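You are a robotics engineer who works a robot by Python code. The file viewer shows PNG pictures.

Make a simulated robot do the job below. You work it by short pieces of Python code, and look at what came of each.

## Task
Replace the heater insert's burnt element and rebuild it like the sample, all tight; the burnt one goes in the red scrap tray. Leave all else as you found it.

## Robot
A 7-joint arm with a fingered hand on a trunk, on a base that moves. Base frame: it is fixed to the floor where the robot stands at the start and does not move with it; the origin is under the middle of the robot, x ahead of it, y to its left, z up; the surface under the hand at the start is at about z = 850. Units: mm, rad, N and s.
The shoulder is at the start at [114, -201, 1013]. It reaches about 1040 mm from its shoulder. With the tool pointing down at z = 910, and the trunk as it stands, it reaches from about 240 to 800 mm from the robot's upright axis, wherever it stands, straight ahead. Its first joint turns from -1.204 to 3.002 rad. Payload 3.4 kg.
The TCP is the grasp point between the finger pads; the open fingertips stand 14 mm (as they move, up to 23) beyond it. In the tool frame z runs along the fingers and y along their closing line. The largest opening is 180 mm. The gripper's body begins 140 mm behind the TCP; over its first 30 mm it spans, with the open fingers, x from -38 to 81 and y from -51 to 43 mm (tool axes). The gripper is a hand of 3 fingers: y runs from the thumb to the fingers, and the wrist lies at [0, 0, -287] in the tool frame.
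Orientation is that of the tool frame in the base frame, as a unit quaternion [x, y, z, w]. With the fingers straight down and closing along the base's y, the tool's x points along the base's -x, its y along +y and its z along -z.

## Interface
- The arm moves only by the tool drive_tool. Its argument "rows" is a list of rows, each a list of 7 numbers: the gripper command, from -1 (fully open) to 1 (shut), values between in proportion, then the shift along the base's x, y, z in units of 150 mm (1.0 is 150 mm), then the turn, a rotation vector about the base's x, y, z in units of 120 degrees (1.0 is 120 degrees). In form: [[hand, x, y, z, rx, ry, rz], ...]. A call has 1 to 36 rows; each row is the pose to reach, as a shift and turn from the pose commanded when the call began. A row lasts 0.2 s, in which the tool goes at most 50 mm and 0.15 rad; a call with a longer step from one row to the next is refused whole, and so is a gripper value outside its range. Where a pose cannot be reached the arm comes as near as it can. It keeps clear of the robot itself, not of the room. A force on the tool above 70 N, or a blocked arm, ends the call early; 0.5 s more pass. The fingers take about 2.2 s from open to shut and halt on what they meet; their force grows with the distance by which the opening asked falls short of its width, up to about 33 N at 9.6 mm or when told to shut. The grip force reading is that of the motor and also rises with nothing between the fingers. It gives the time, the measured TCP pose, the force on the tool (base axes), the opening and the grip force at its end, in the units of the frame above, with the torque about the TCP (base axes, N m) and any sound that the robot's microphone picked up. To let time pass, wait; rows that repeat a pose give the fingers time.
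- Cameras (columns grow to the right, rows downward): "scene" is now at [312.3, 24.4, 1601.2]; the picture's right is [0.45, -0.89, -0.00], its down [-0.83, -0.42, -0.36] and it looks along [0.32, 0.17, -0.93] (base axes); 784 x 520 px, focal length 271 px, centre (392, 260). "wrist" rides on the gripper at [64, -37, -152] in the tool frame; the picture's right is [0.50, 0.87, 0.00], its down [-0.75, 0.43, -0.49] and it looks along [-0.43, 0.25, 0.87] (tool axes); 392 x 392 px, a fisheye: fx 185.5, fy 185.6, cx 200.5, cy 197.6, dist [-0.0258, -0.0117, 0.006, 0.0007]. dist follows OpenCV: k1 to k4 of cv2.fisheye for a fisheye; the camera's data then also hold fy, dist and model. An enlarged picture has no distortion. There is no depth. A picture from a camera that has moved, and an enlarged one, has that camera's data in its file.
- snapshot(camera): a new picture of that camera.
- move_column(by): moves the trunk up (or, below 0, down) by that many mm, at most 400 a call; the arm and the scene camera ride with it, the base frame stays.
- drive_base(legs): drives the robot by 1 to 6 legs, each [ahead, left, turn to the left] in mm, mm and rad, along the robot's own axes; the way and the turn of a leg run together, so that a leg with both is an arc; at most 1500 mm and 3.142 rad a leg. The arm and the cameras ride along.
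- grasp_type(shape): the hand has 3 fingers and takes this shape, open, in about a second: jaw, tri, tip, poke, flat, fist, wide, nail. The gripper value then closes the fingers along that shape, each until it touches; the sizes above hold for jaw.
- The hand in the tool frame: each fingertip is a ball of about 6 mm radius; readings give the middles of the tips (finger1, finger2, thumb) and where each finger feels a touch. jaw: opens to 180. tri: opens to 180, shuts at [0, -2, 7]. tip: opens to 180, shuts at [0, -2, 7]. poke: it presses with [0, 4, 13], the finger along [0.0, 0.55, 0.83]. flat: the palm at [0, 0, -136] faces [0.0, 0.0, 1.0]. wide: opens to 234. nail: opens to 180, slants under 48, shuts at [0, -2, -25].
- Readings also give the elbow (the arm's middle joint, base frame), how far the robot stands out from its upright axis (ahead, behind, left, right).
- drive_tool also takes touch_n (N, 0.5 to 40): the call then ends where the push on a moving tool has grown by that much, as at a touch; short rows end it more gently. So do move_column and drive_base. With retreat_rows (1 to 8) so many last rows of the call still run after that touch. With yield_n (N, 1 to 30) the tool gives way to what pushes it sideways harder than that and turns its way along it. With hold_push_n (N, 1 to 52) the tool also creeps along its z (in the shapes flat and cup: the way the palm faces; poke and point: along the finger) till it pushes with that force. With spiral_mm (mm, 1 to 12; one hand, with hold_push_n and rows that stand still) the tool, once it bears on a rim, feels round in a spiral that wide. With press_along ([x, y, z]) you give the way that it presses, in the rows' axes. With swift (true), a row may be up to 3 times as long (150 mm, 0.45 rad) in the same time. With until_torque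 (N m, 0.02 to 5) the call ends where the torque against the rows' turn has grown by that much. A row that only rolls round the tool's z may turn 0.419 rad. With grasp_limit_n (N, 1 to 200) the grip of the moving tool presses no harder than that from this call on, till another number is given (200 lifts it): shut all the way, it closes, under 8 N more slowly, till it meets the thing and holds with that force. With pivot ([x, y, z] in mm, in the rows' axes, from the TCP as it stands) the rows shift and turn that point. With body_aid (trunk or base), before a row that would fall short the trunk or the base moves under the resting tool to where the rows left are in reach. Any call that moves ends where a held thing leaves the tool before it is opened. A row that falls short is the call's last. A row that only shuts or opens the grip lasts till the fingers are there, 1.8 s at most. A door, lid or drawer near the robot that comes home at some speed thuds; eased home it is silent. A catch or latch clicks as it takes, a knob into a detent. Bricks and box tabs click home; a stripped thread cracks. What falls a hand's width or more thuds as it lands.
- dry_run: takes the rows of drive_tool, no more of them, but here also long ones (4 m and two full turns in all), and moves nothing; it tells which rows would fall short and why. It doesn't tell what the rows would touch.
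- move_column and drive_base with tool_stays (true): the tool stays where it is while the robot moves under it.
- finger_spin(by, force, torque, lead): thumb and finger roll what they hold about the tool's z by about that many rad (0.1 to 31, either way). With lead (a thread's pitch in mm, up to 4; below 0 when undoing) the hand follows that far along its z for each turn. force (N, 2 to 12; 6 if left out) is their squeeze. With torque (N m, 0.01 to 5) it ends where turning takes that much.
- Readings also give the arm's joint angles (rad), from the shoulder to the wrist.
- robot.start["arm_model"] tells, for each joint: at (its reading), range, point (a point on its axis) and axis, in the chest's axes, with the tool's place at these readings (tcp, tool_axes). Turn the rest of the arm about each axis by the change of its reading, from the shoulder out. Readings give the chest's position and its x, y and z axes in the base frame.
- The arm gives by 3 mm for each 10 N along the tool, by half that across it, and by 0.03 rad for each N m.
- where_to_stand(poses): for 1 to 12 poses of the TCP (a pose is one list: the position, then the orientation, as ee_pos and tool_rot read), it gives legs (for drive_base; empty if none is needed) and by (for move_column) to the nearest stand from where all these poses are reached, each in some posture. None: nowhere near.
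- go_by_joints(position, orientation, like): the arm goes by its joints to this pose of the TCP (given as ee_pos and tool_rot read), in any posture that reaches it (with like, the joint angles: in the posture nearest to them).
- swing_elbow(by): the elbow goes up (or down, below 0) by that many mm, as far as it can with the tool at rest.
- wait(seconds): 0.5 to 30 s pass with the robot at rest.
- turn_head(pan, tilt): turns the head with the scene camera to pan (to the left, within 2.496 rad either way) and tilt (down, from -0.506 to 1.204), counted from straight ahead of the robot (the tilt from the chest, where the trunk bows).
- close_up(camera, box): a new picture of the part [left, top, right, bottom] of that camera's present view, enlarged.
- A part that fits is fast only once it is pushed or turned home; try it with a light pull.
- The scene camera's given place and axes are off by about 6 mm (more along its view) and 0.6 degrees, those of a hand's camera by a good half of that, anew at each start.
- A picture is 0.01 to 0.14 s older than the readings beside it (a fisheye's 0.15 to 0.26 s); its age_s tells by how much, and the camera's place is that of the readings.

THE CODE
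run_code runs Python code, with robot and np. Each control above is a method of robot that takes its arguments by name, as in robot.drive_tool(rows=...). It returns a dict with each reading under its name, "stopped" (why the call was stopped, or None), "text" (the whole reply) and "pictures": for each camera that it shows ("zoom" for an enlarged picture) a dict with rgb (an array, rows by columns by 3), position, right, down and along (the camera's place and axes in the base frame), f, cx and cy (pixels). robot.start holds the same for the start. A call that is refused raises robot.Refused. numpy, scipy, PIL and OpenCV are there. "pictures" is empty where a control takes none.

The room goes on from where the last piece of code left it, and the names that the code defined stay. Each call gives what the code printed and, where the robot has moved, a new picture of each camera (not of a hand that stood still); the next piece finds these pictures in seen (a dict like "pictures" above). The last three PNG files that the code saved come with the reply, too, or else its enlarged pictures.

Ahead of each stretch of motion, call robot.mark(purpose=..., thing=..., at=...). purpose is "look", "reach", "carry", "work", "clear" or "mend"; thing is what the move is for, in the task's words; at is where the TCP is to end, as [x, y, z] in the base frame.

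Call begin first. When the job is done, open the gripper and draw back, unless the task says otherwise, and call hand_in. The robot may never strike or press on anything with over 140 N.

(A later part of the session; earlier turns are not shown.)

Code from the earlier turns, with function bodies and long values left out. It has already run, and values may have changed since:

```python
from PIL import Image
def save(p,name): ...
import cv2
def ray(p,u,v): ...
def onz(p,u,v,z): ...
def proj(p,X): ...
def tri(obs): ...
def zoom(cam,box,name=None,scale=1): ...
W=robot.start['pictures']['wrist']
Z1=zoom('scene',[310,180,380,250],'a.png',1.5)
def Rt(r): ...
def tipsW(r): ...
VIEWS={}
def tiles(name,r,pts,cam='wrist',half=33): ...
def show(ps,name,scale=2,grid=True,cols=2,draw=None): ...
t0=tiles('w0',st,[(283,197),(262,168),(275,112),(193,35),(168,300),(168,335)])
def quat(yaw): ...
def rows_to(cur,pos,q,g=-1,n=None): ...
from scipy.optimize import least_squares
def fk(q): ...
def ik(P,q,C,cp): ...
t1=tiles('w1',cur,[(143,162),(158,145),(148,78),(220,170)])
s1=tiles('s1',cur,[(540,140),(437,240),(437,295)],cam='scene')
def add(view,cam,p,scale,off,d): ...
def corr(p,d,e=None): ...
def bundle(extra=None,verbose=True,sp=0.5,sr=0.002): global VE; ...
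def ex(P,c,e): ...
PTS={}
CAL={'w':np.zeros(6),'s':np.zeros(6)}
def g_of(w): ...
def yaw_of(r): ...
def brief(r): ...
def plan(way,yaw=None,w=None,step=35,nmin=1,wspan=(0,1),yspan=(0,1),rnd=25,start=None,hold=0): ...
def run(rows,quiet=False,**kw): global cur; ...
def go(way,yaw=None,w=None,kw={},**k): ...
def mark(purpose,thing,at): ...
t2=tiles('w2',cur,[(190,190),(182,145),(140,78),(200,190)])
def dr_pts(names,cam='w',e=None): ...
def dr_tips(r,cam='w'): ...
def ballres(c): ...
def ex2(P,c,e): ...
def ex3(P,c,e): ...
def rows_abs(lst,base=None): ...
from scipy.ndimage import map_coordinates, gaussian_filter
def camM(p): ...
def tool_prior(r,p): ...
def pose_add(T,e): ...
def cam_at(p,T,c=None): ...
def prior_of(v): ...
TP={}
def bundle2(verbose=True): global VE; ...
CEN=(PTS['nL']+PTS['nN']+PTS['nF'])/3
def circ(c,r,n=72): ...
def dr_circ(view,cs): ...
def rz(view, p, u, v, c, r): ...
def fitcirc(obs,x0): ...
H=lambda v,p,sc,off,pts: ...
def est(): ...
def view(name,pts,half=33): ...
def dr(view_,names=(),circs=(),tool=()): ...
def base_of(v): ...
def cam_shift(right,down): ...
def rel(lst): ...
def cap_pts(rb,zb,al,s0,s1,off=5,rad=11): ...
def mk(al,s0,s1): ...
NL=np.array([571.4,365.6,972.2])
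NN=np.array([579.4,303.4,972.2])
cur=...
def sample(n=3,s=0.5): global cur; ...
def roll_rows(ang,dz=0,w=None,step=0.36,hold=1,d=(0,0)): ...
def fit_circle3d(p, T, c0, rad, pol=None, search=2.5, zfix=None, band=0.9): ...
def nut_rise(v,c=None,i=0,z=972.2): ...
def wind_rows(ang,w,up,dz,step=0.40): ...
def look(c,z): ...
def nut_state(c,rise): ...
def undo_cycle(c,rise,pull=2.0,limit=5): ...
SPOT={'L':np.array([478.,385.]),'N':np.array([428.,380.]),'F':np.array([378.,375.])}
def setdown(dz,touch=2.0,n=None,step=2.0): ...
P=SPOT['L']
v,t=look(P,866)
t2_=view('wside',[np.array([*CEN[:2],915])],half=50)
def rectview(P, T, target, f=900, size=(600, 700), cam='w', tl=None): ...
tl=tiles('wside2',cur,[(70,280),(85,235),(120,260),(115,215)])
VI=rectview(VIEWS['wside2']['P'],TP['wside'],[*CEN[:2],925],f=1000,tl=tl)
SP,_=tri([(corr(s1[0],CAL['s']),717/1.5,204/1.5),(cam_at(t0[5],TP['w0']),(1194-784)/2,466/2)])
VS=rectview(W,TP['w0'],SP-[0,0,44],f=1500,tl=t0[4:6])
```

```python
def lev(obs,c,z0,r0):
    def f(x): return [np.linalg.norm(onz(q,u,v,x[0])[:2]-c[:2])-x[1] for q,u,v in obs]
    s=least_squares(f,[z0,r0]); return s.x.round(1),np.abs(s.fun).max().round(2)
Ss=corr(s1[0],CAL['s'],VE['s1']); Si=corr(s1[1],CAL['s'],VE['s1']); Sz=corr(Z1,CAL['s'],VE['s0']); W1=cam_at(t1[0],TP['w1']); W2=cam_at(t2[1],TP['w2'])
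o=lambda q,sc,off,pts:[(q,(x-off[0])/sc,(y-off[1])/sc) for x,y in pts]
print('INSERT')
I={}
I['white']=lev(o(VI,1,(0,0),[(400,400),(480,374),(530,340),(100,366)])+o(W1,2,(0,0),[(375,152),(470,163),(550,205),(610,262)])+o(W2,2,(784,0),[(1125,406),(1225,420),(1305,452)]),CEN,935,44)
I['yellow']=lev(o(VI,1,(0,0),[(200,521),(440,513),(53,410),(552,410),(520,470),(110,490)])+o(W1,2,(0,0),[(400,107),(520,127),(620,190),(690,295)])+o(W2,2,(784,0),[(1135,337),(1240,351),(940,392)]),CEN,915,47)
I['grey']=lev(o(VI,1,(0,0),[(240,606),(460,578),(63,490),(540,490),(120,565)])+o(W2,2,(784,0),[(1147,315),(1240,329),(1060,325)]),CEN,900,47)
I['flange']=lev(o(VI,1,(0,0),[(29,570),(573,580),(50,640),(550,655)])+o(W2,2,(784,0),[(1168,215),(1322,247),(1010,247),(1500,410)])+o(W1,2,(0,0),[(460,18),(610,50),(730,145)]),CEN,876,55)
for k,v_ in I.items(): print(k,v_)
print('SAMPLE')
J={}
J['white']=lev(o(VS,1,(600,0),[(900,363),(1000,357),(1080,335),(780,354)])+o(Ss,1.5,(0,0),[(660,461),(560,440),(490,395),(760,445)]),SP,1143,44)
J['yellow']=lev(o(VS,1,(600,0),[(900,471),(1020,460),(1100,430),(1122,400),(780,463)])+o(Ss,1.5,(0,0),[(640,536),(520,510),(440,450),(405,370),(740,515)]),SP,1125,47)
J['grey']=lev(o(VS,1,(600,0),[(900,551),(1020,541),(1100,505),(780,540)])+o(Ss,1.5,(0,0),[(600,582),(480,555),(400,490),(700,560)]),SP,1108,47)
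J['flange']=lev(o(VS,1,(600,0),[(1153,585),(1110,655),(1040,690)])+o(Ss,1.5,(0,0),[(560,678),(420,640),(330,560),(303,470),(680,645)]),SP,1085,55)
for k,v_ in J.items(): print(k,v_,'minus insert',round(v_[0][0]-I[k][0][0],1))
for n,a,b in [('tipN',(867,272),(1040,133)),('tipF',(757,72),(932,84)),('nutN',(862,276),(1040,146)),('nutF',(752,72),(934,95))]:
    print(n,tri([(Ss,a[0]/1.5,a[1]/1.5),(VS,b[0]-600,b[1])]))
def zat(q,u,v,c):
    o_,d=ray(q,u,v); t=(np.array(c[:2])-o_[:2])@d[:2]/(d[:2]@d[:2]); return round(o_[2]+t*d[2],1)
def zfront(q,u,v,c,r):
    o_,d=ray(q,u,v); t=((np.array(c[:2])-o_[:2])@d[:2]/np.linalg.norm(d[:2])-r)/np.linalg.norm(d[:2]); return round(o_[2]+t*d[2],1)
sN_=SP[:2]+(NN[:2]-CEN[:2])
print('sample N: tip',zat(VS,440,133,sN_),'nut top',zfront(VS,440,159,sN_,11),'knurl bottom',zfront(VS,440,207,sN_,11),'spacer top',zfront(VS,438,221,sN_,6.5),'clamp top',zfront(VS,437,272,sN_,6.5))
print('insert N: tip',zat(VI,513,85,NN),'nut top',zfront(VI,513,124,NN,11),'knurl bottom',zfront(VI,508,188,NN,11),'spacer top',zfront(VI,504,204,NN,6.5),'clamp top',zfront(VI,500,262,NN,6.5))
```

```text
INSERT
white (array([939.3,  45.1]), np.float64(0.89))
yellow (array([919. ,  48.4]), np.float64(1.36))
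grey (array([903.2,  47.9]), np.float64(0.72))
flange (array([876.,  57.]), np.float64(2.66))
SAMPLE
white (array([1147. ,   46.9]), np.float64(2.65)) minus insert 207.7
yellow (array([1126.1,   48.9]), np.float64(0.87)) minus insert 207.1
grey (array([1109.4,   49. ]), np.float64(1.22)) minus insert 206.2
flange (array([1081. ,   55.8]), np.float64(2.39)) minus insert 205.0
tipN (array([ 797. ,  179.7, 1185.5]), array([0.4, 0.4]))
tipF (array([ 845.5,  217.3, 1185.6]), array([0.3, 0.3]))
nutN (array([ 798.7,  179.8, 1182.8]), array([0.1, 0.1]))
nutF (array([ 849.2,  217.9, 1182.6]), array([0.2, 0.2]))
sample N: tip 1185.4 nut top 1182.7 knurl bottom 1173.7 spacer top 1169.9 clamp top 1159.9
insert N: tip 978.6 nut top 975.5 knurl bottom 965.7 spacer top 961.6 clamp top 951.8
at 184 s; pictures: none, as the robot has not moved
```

```python
def leave_and_reach(target,yaw,w_open,w_arr,ztop,thing,from_thing,rise=30,name=None):
    b=est(); p=np.array(b['ee_pos']); target=np.array(target,float)
    mark('clear',from_thing,p+[0,0,rise])
    run(rel([(w_open,(0,0,0))]),quiet=True)
    mark('reach',thing,target)
    way=[[*p[:2],max(ztop,p[2]+rise)],[*target[:2],ztop],target]
    rows=plan(way,yaw,w_arr,rnd=30,yspan=(0.06,.9),wspan=(.15,.6),start=b,hold=1)
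    if len(rows)>36: 
        rows=plan(way,None,w_arr,rnd=30,start=b); raise Exception('too long')
    run(rows)
leave_and_reach(NN+[0,0,0.6],np.radians(-142.5),32,34,1015,'near knurled nut','left knurled nut')
m,t=nut_state(NN,0); print(m); show(t,'a.png',draw=dr(m['v'],[],tool=[((0,0,m['z']-972.2),11)]))
```

```text
t 192.6 pos [577.8, 302.4, 968.9] yaw -142.7 tilt [-1.3 10.1] F [0.2, -0.2, 1.1] T [-0.01, 0.02, 0.03] w 35.4 gf 0.0 stop None
    fingertips: [[19.8, 11.7, 6.8], [-20.0, 10.5, 7.9], [0.8, -23.2, 7.4]]
    joints allow a turn about the tool's z of: [1.222, -5.236]
{'rise': np.float64(0.28), 'side': np.float64(0.33), 'r1': np.float64(10.65), 'r2': np.float64(1.4), 'tip': array([579.  , 304.75]), 'off': array([1.19, 2.52]), 'z': np.float64(968.947241987969), 'v': 'w109'}
at 193 s; pictures: scene, wrist, a.png
```

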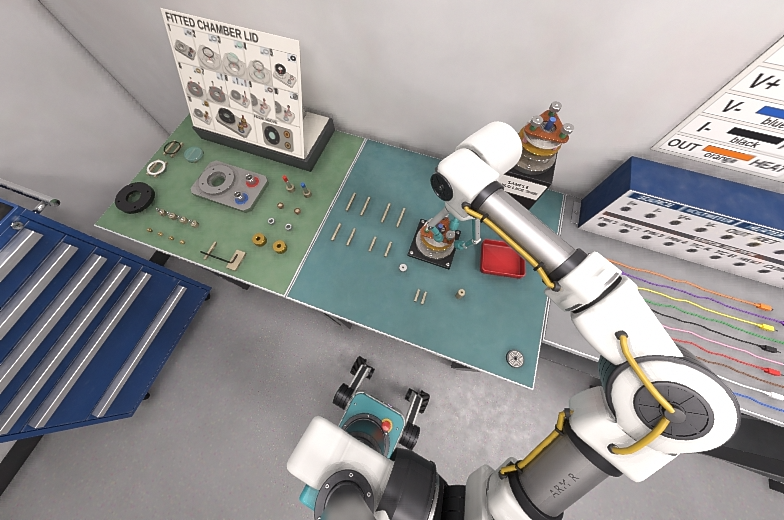

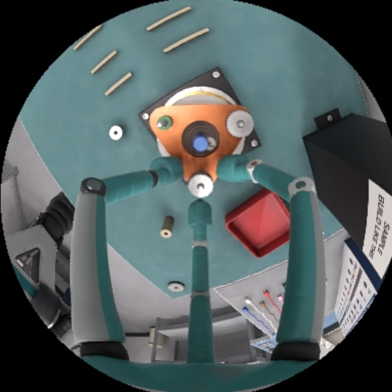

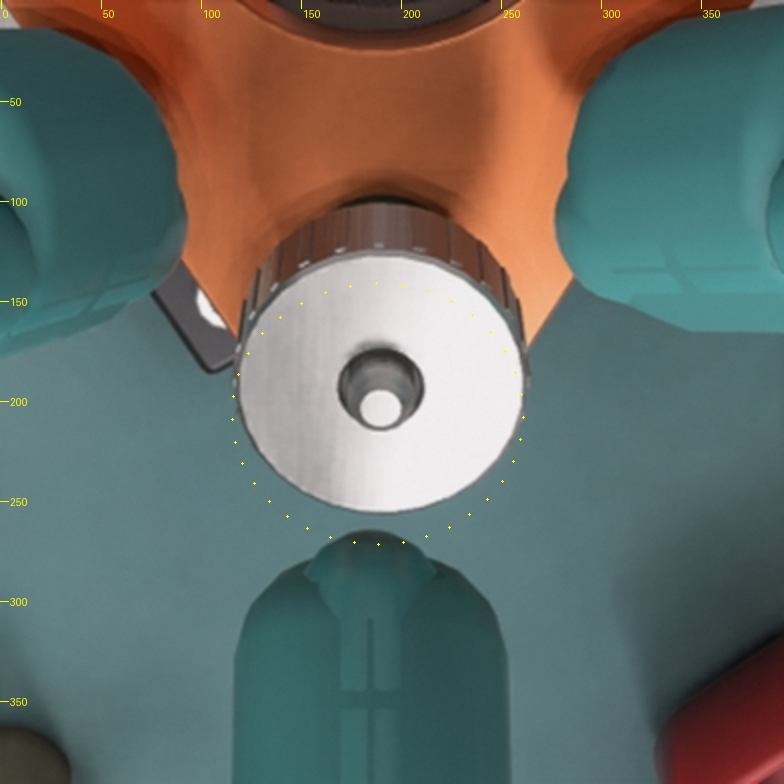

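```python
def tiltfix(T):
    z=T[1][:,2]; return np.cross(z,[0,0,-1.])   # rotation vector that makes the tool point straight down
def relr(lst,rv): return [[*r_[:4],*[float(x) for x in np.array(rv)/(2*np.pi/3)]] for r_ in rel(lst)]
mark('work','near knurled nut',NN+[0,0,0.6])
d=np.r_[m['off']*0.9,972.8-m['z']]
run(relr([(32,d*.6),(30,d),(29,d),(13,d),(13,d)],tiltfix(TP[m['v']])*.8),grasp_limit_n=8)
sample(1)
m,t=nut_state(NN,0); print(m); show(t,'a.png',draw=dr(m['v'],[],tool=[((0,0,m['z']-972.2),11)]))
```

```text
t 194.6 pos [581.0, 303.5, 973.8] yaw -142.7 tilt [3.2 3.2] F [0.5, 0.4, 0.3] T [-0.03, -0.03, 0.01] w 18.4 gf 8.5 stop None
    mean force: [-0.16, 0.28, -0.1]
    fingertips: [[12.0, 6.7, 7.5], [-12.1, 8.8, 7.2], [0.8, -14.8, 6.7]]
    touch: [[9.0, 5.4, 7.5], [-10.0, 5.0, 7.0], [-1.3, -10.0, 7.6]]
    joints allow a turn about the tool's z of: [1.222, -5.236]
  z 973.9 F [0.8, 1.2, 0.6] mean [-0.12, 0.52, -0.17] w 18.4 gf 8.0 r [13.7 15.  14.8] tz [7.5 7.2 6.7] touch [[9.2, 6.5, 6.7], [-9.3, 5.3, 6.8], [-1.1, -9.8, 7.0]]
{'rise': np.float64(0.93), 'side': np.float64(0.19), 'r1': np.float64(10.75), 'r2': np.float64(1.4), 'tip': array([580.04, 303.27]), 'off': array([-1.07, -0.52]), 'z': np.float64(973.7497538657301), 'v': 'w110'}
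at 195 s; pictures: scene, wrist, a.png
```

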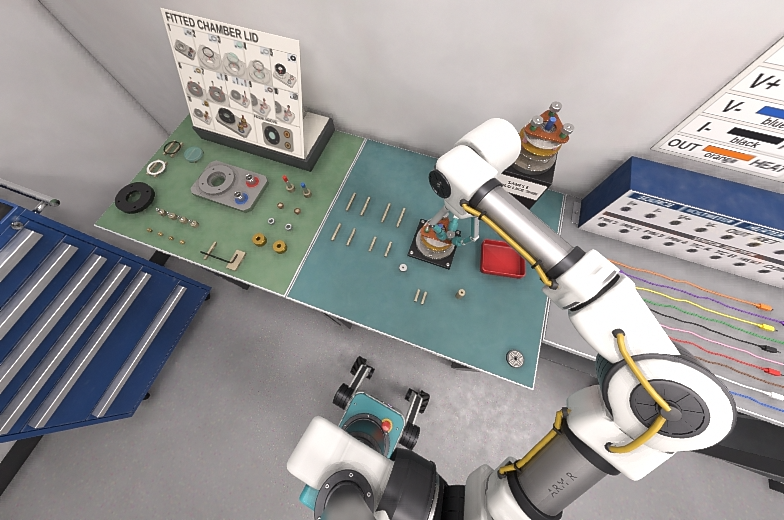

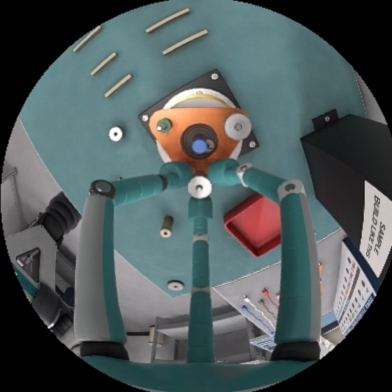

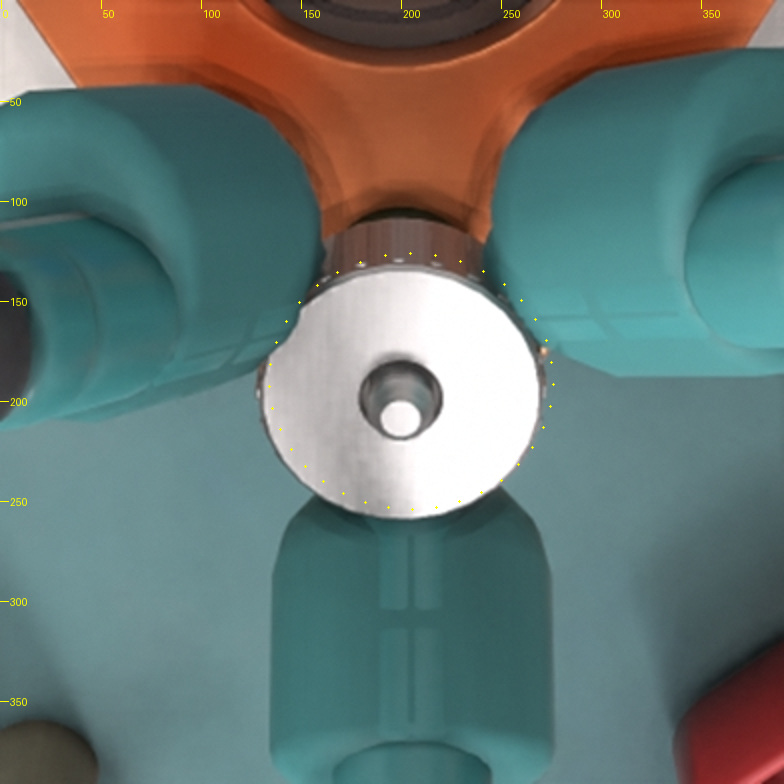

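```python
ts=list(t)
for k in range(3):
    run(roll_rows(np.radians(10),0,step=0.1,hold=1),quiet=True); print(cur['wrist_torque'],cur['force'],cur['gripper_force'],cur['width'],'%.1f'%np.degrees(yaw_of(cur)),[l for l in cur['text'].split('\n') if 'sound' in l])
    ts+=look(NN,972.2)[1]
show(ts,'a.png')
```

```text
[0.01, -0.04, -0.07] [1.3, 3.4, -0.1] 8.1 18.6 -132.9 []
[0.01, -0.01, -0.14] [-0.7, 1.9, 0.4] 7.6 18.7 -123.1 []
[0.02, 0.02, -0.17] [-2.3, -1.7, -0.1] 8.1 19.4 -113.3 []
at 199 s; pictures: scene, wrist, a.png
```

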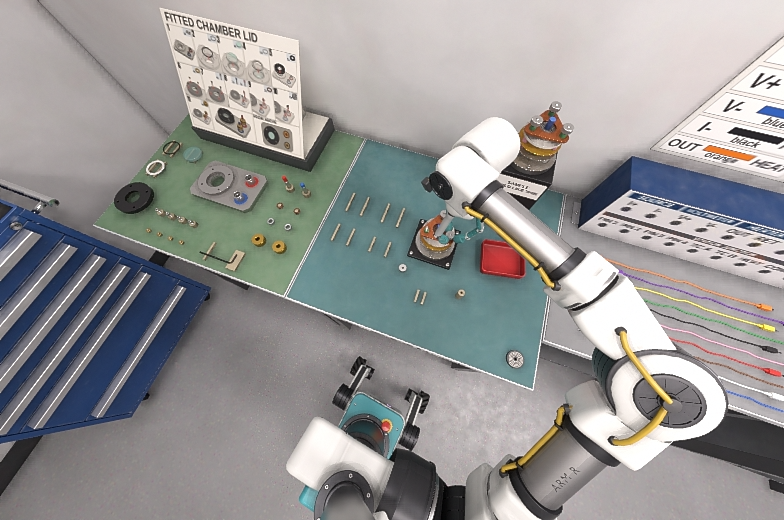

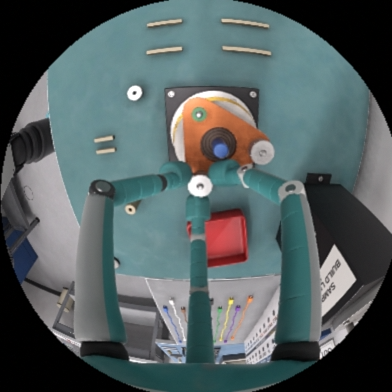

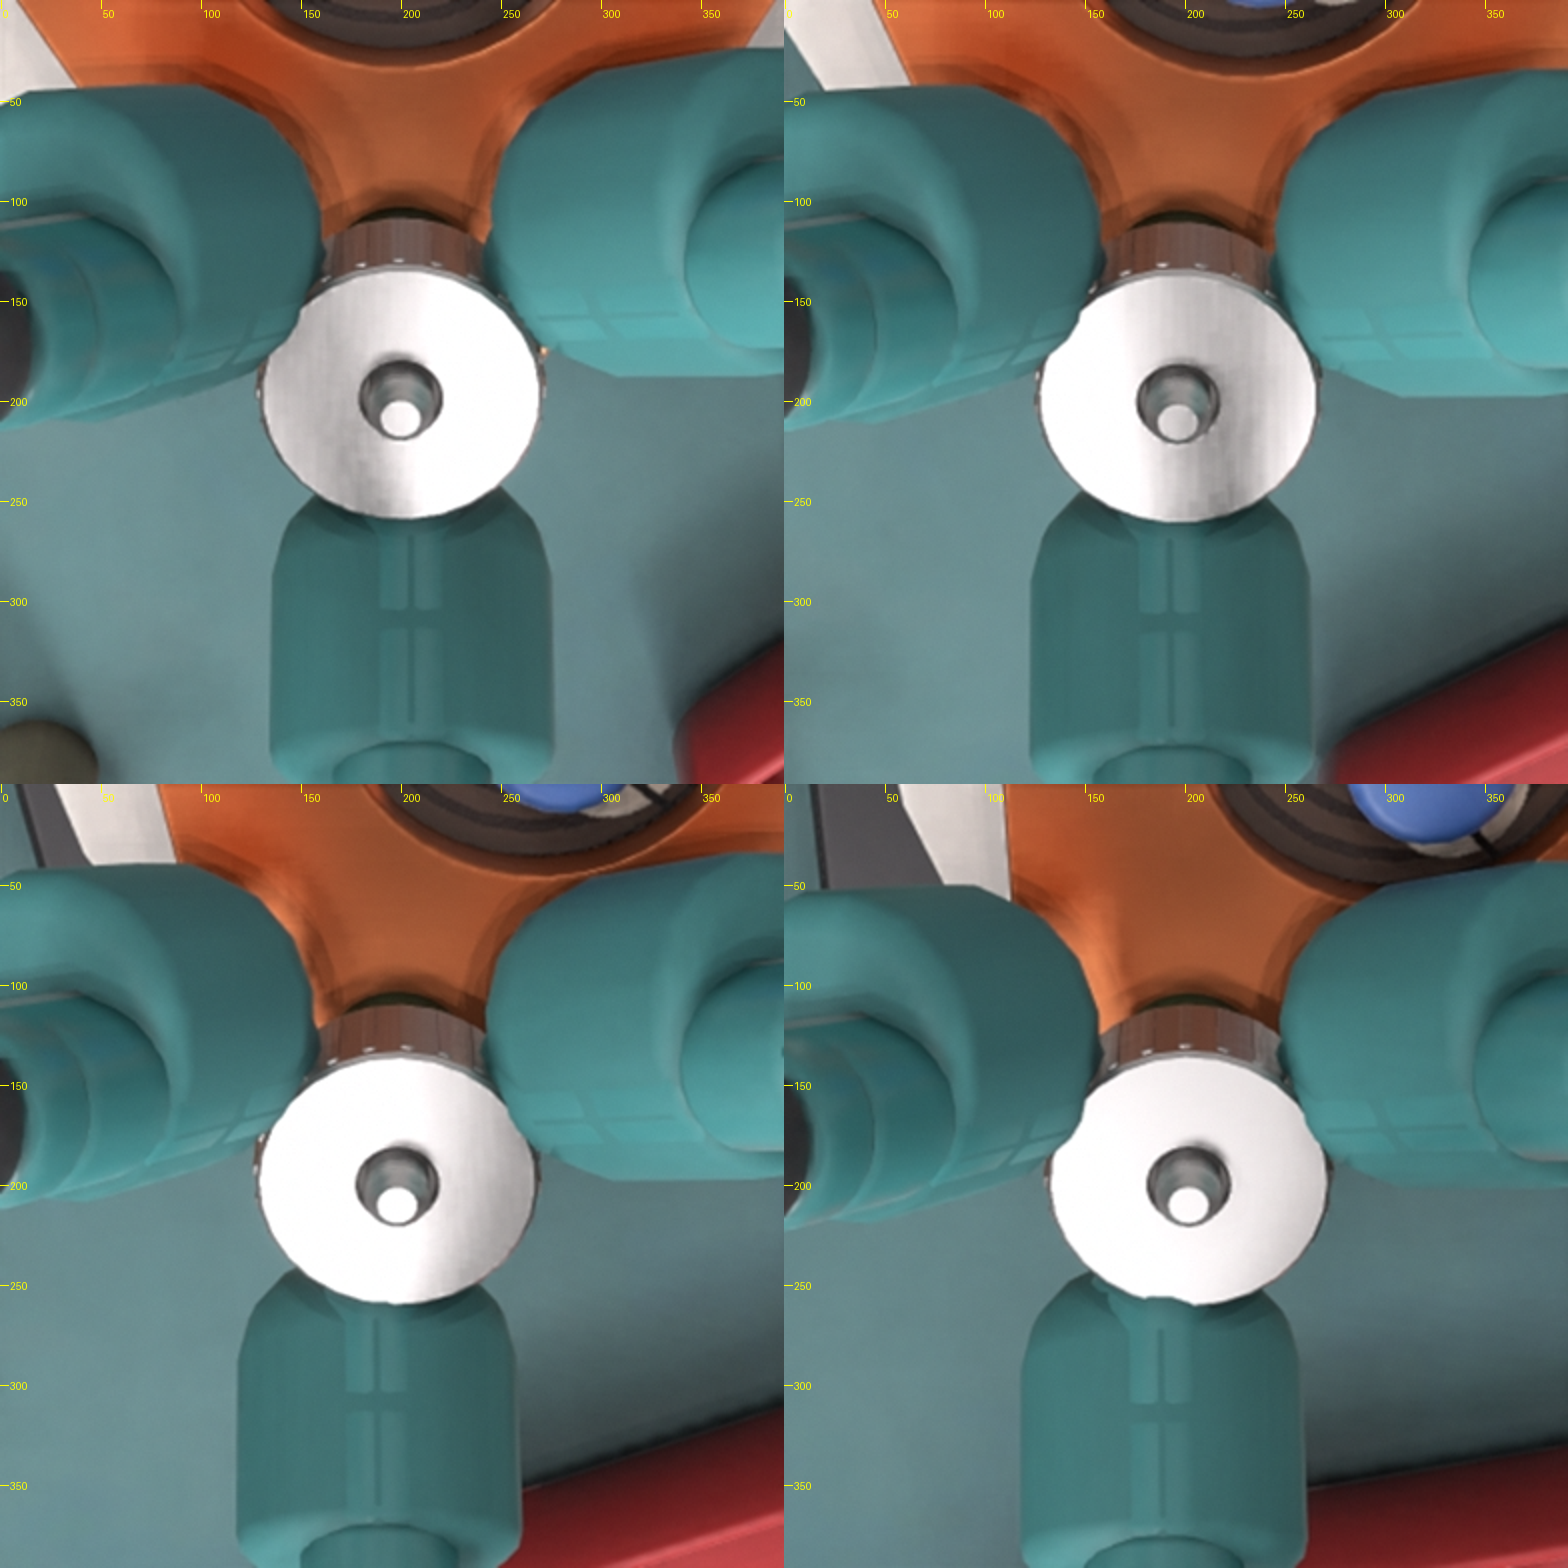

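```python
ts=[]
for k in range(4):
    run(roll_rows(np.radians(10),0,step=0.1,hold=1),quiet=True); print(cur['wrist_torque'],cur['force'],cur['gripper_force'],cur['width'],'%.1f'%np.degrees(yaw_of(cur)),cur['fingertips'],[l for l in cur['text'].split('\n') if 'sound' in l])
    ts+=look(NN,972.2)[1]
show(ts,'a.png')
```

```text
[-0.05, -0.03, -0.19] [-3.3, -3.2, 0.1] 8.2 18.9 -103.3 [[12.1, 8.4, 6.5], [-14.3, 4.3, 7.1], [0.3, -14.5, 6.0]] []
[0.01, -0.03, -0.02] [1.6, 3.3, 0.7] 7.8 19.0 -92.7 [[12.3, 2.1, 5.8], [-13.4, 9.6, 7.6], [0.3, -14.5, 6.0]] []
[0.03, 0.01, 0.0] [-1.7, 5.3, -0.3] 7.5 19.3 -82.8 [[9.7, 4.7, 5.8], [-15.4, 7.4, 7.0], [0.3, -14.5, 6.0]] []
[0.04, 0.05, -0.03] [-2.9, 2.7, 0.0] 7.6 19.8 -72.8 [[10.0, 7.3, 6.6], [-16.6, 6.0, 6.8], [-0.1, -13.7, 7.6]] []
at 203 s; pictures: scene, wrist, a.png
```

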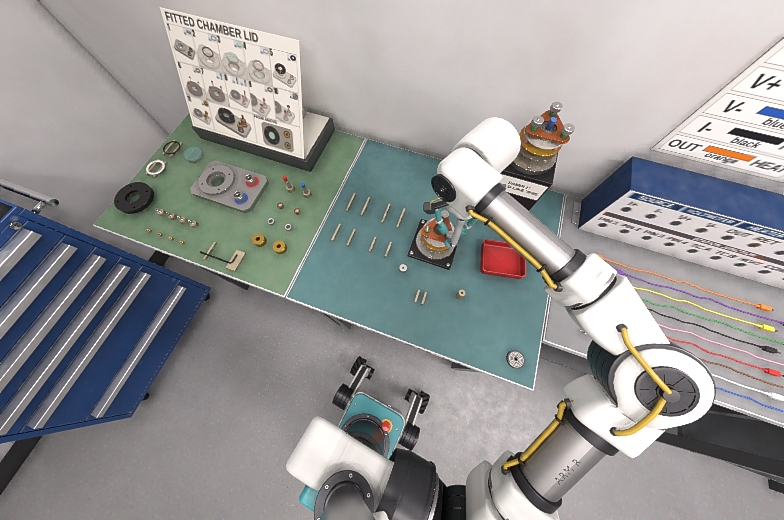

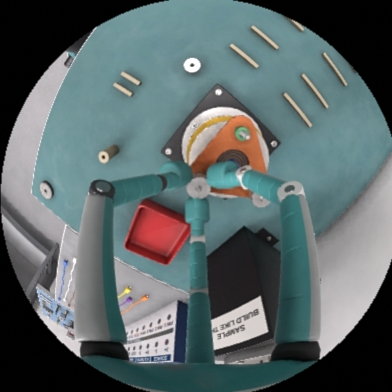

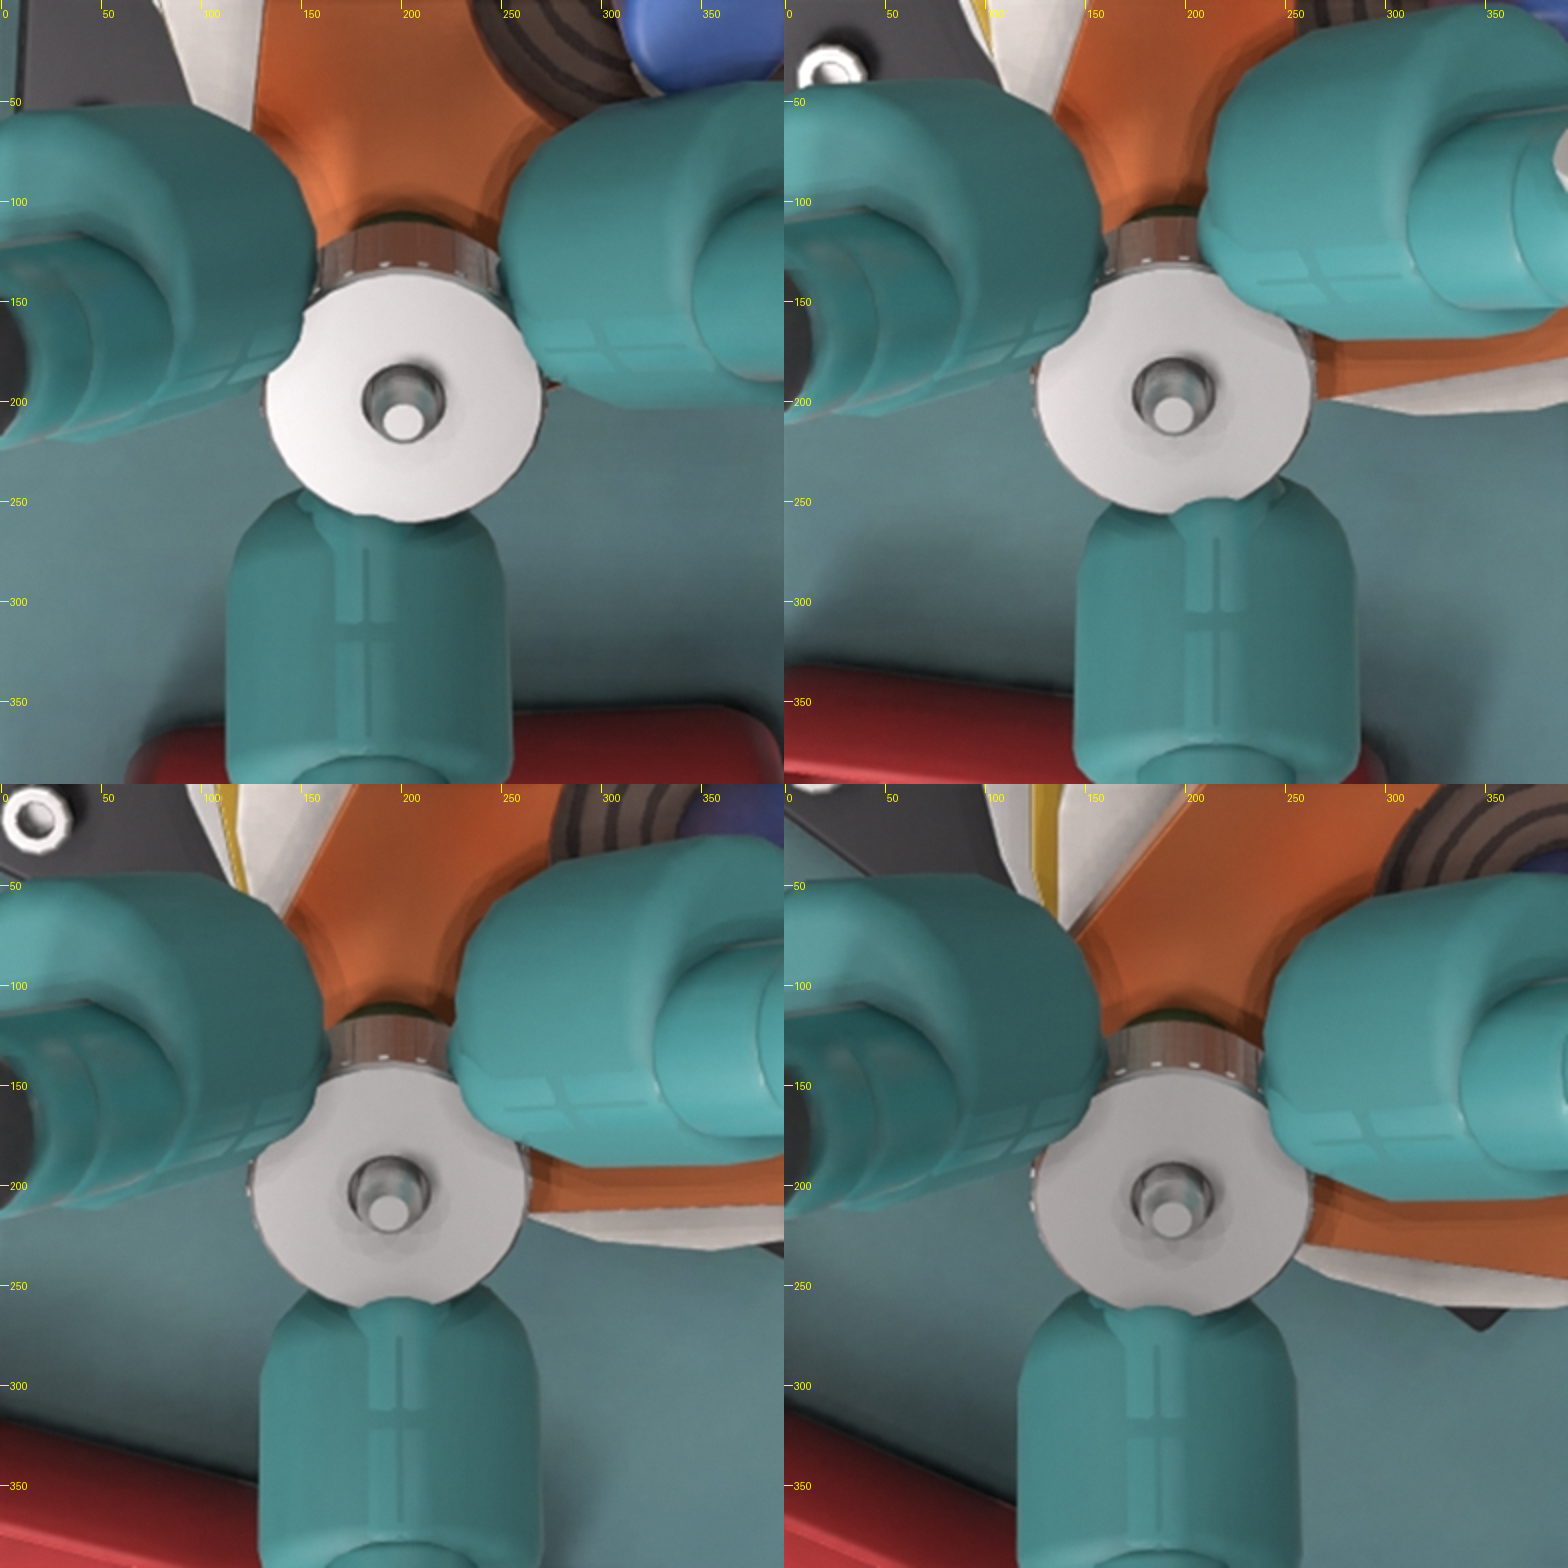

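```python
run(roll_rows(np.radians(145)-yaw_of(cur),0.8),grasp_limit_n=5)
m,t=nut_state(NN,0.7); print(m); ts=list(t)
rise=0.75
for k in range(3):
    m,t=undo_cycle(NN,rise,pull=1.5); ts+=t
    if m is None or cur['stopped'] or abs(m['rise']-rise-0.86)>1.0: break
    rise=rise+0.86
show(ts,'a.png')
```

```text
t 206.5 pos [580.5, 304.1, 975.2] yaw 145.1 tilt [-3.7 -5.1] F [0.7, 0.6, 0.0] T [-0.02, 0.01, -0.08] w 19.9 gf 5.0 stop None
    fingertips: [[13.8, 6.2, 7.4], [-13.1, 6.6, 7.1], [0.1, -13.2, 6.0]]
    touch: [[9.8, 3.6, 7.3], [-9.4, 4.4, 7.6], [0.8, -10.0, 5.0]]
    joints allow a turn about the tool's z of: [6.283, -0.175]
{'rise': np.float64(0.23), 'side': np.float64(-0.27), 'r1': np.float64(10.77), 'r2': np.float64(1.4), 'tip': array([579.63, 303.95]), 'off': array([-0.57, -0.41]), 'z': np.float64(975.6202245274153), 'v': 'w118'}
  open: rise 0.75 off [-0.48 -1.52] z 975.1 yaw -165
  end: rise 0.61 off [-1.81  0.26] z 977.2 F [3.2, 1.2, 0.6] gf 4.8 w 18.8 None
  open: rise 0.17 off [-0.18  1.3 ] z 973.3 yaw -165
  end: rise -0.03 off [-0.22 -0.93] z 975.8 F [1.6, 1.3, 0.4] gf 3.7 w 17.6 None
at 226 s; pictures: scene, wrist, a.png
```

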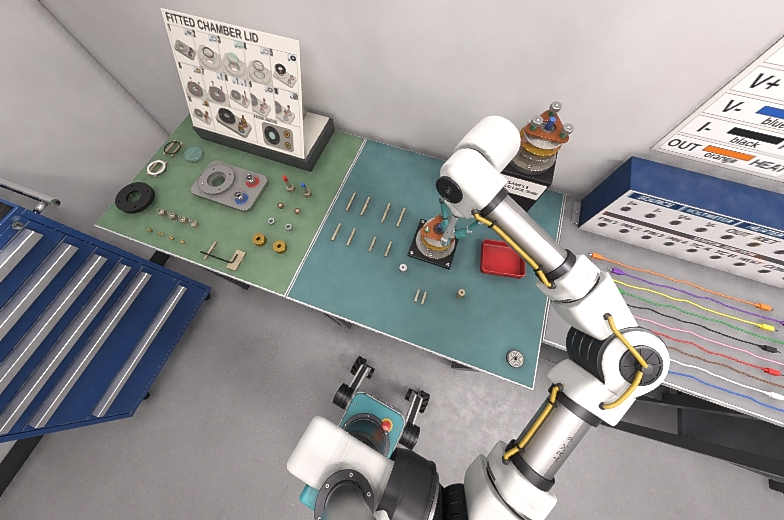

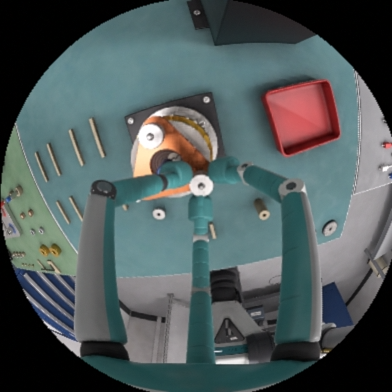

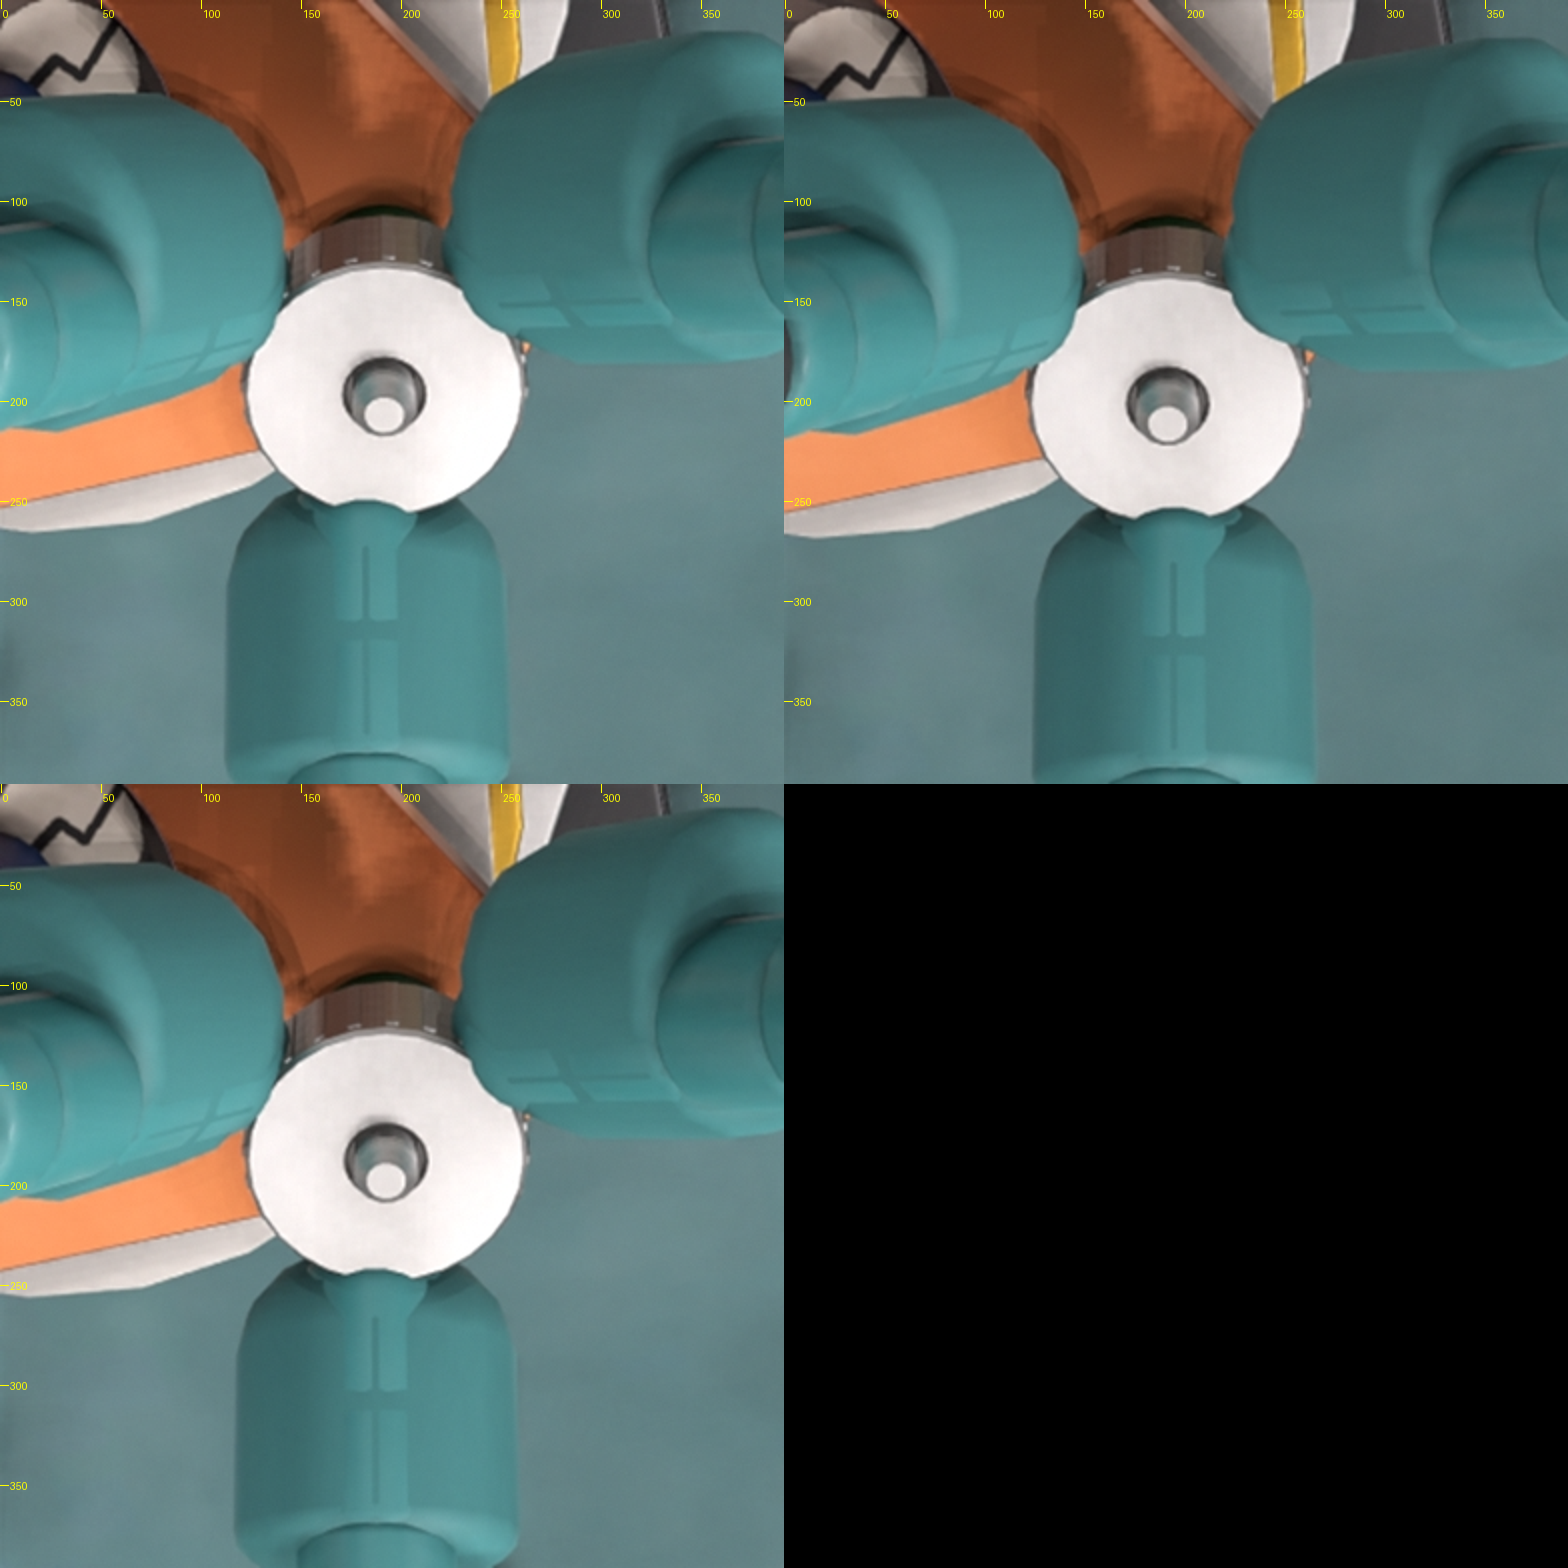

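```python
mark('mend','near knurled nut',NN+[0,0,1])
z=est()['ee_pos'][2]
run(wind_rows(np.radians(-142.5)-yaw_of(cur),27,0.5,973.0-z))
m,t=nut_state(NN,0); print(m)
d=np.r_[m['off']*0.7,(973.0-m['z'])*.7]
run(rel([(26,d),(10,d),(10,d)]),grasp_limit_n=14)
sample(1)
m,t=nut_state(NN,0); print(m); show(t,'a.png')
```

```text
t 230.9 pos [577.9, 305.4, 973.0] yaw -142.8 tilt [-4.4  0.6] F [0.9, -0.2, -0.7] T [0.0, 0.01, 0.03] w 27.5 gf 0.1 stop None
    fingertips: [[17.0, 8.8, 7.1], [-17.3, 10.0, 7.4], [0.5, -19.2, 7.1]]
    joints allow a turn about the tool's z of: [1.222, -5.236]
{'rise': np.float64(0.27), 'side': np.float64(0.33), 'r1': np.float64(10.68), 'r2': np.float64(1.4), 'tip': array([579.38, 304.57]), 'off': array([ 0.72, -0.27]), 'z': np.float64(973.3029512452263), 'v': 'w123'}
t 233.2 pos [580.9, 304.2, 973.4] yaw -142.5 tilt [-4.4  0.6] F [0.9, 1.8, 0.4] T [0.01, 0.0, 0.05] w 19.0 gf 13.9 stop None
    mean force: [0.6, 1.08, -0.06]
    fingertips: [[13.5, 5.9, 7.2], [-12.7, 7.8, 7.2], [0.1, -13.4, 5.9]]
    touch: [[9.2, 6.3, 7.2], [-9.8, 5.5, 6.4], [-0.5, -8.8, 5.6]]
    joints allow a turn about the tool's z of: [1.222, -5.236]
  z 973.5 F [0.8, 2.4, -0.4] mean [0.1, 1.69, 0.18] w 19.0 gf 14.1 r [13.2 14.9 13.4] tz [7.  7.2 5.9] touch [[8.3, 6.1, 6.8], [-9.8, 4.2, 6.7], [-0.4, -9.1, 6.0]]
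{'rise': np.float64(0.91), 'side': np.float64(0.19), 'r1': np.float64(10.72), 'r2': np.float64(1.4), 'tip': array([579.49, 303.37]), 'off': array([-0.48, -0.95]), 'z': np.float64(972.8433299974783), 'v': 'w124'}
at 234 s; pictures: scene, wrist, a.png
```

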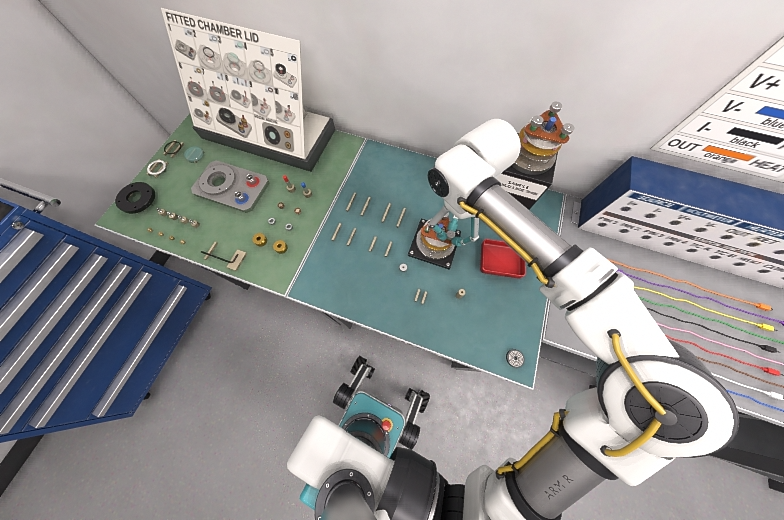

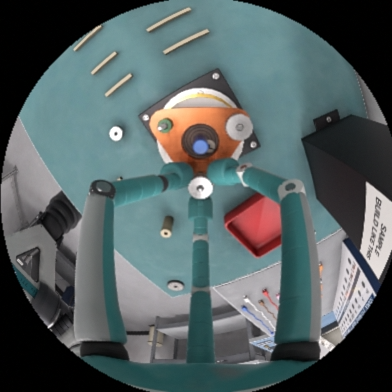

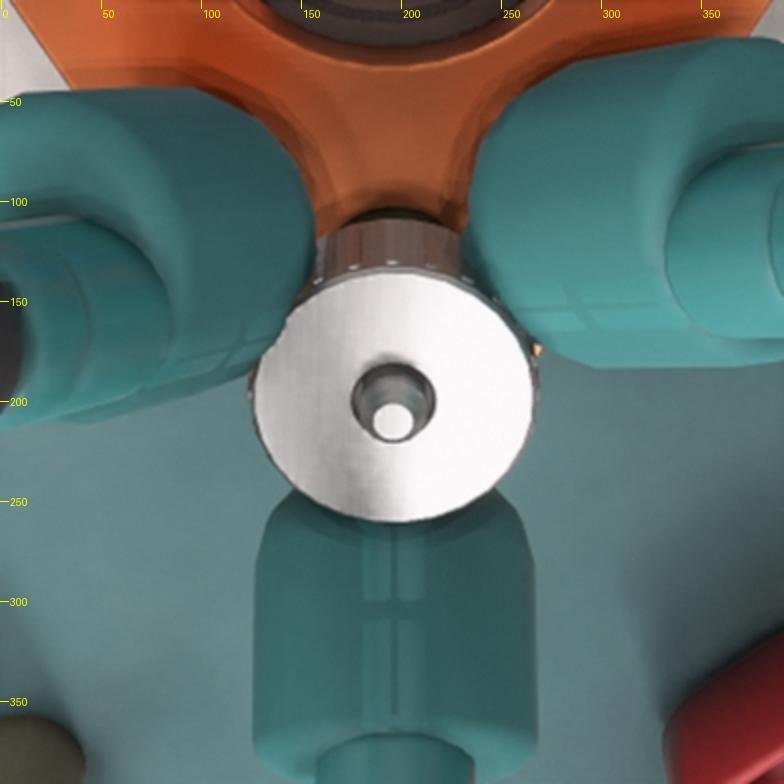

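```python
def knurl(v,c,z):
    p=VIEWS[v]['tiles'][0]; T=TP[v]; top,r1,_=fit_circle3d(p,T,[*c[:2],z],10.8,search=2.5); q=cam_at(p,T)
    a0=np.arctan2(*(q['position']-top)[1::-1]); a=a0+np.radians(np.linspace(-22.5,22.5,90,endpoint=False)); g=p['rgb'].astype(float).mean(2); best=(0,0)
    for dz in (0.6,0.9,1.2,1.5):
        u=proj(q,top+np.stack([11.05*np.cos(a),11.05*np.sin(a),0*a-dz],1))-.5; I=map_coordinates(g,[u[:,1],u[:,0]],order=1)
        I=I-np.polyval(np.polyfit(a-a0,I,2),a-a0); h=(I*np.exp(24j*a)).mean()
        if abs(h)>best[0]: best=(abs(h),np.degrees(np.angle(h))/24%15)
    return round(best[1],1),round(best[0],1)
print([knurl('w%d'%k,NN,972.2) for k in range(109,125)])
mark('work','near knurled nut',NN+[0,0,1])
for k in range(5):
    run(roll_rows(np.radians(10),0,step=0.1,hold=1),quiet=True); v,t=look(NN,972.2)
    print(cur['wrist_torque'],cur['force'],cur['gripper_force'],cur['width'],'%.1f'%np.degrees(yaw_of(cur)),knurl(v,NN,972.2),cur['fingertips'],[l for l in cur['text'].split('\n') if 'sound' in l])
show(t,'a.png')
```

```text
[(np.float64(8.1), np.float64(10.4)), (np.float64(9.0), np.float64(10.1)), (np.float64(9.1), np.float64(12.0)), (np.float64(7.0), np.float64(6.9)), (np.float64(8.1), np.float64(15.6)), (np.float64(9.4), np.float64(14.4)), (np.float64(7.7), np.float64(16.3)), (np.float64(8.6), np.float64(11.6)), (np.float64(8.0), np.float64(14.8)), (np.float64(8.0), np.float64(13.1)), (np.float64(7.8), np.float64(4.8)), (np.float64(7.5), np.float64(11.6)), (np.float64(8.1), np.float64(2.1)), (np.float64(7.4), np.float64(12.0)), (np.float64(7.8), np.float64(11.9)), (np.float64(8.3), np.float64(11.4))]
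[0.05, -0.01, -0.04] [1.3, 4.5, 0.3] 14.3 19.2 -132.7 (np.float64(9.5), np.float64(10.7)) [[10.8, 7.8, 7.7], [-14.1, 5.5, 6.9], [0.1, -13.4, 5.9]] []
[-0.01, 0.01, -0.04] [-2.5, 2.7, 0.6] 13.9 19.0 -122.4 (np.float64(7.4), np.float64(14.7)) [[9.7, 9.4, 6.9], [-14.4, 4.4, 7.0], [0.1, -13.4, 5.9]] []
[0.03, 0.0, -0.17] [-3.4, -1.9, 0.0] 14.4 18.2 -112.6 (np.float64(8.5), np.float64(12.8)) [[12.2, 9.3, 7.2], [-11.8, 5.8, 6.4], [0.1, -13.4, 5.9]] []
[0.09, -0.02, -0.01] [1.6, 12.9, 0.5] 3.2 8.2 -102.5 (np.float64(6.9), np.float64(1.0)) [[8.2, -1.7, 6.0], [10.0, 6.3, 0.8], [-0.4, -8.3, 6.1]] []
[0.07, -0.02, 0.06] [0.4, 10.9, 3.2] 0.8 8.9 -92.4 (np.float64(7.1), np.float64(5.8)) [[10.3, 0.2, 7.3], [7.6, 8.0, 2.3], [-0.2, -11.5, 6.9]] []
at 240 s; pictures: scene, wrist, a.png
```

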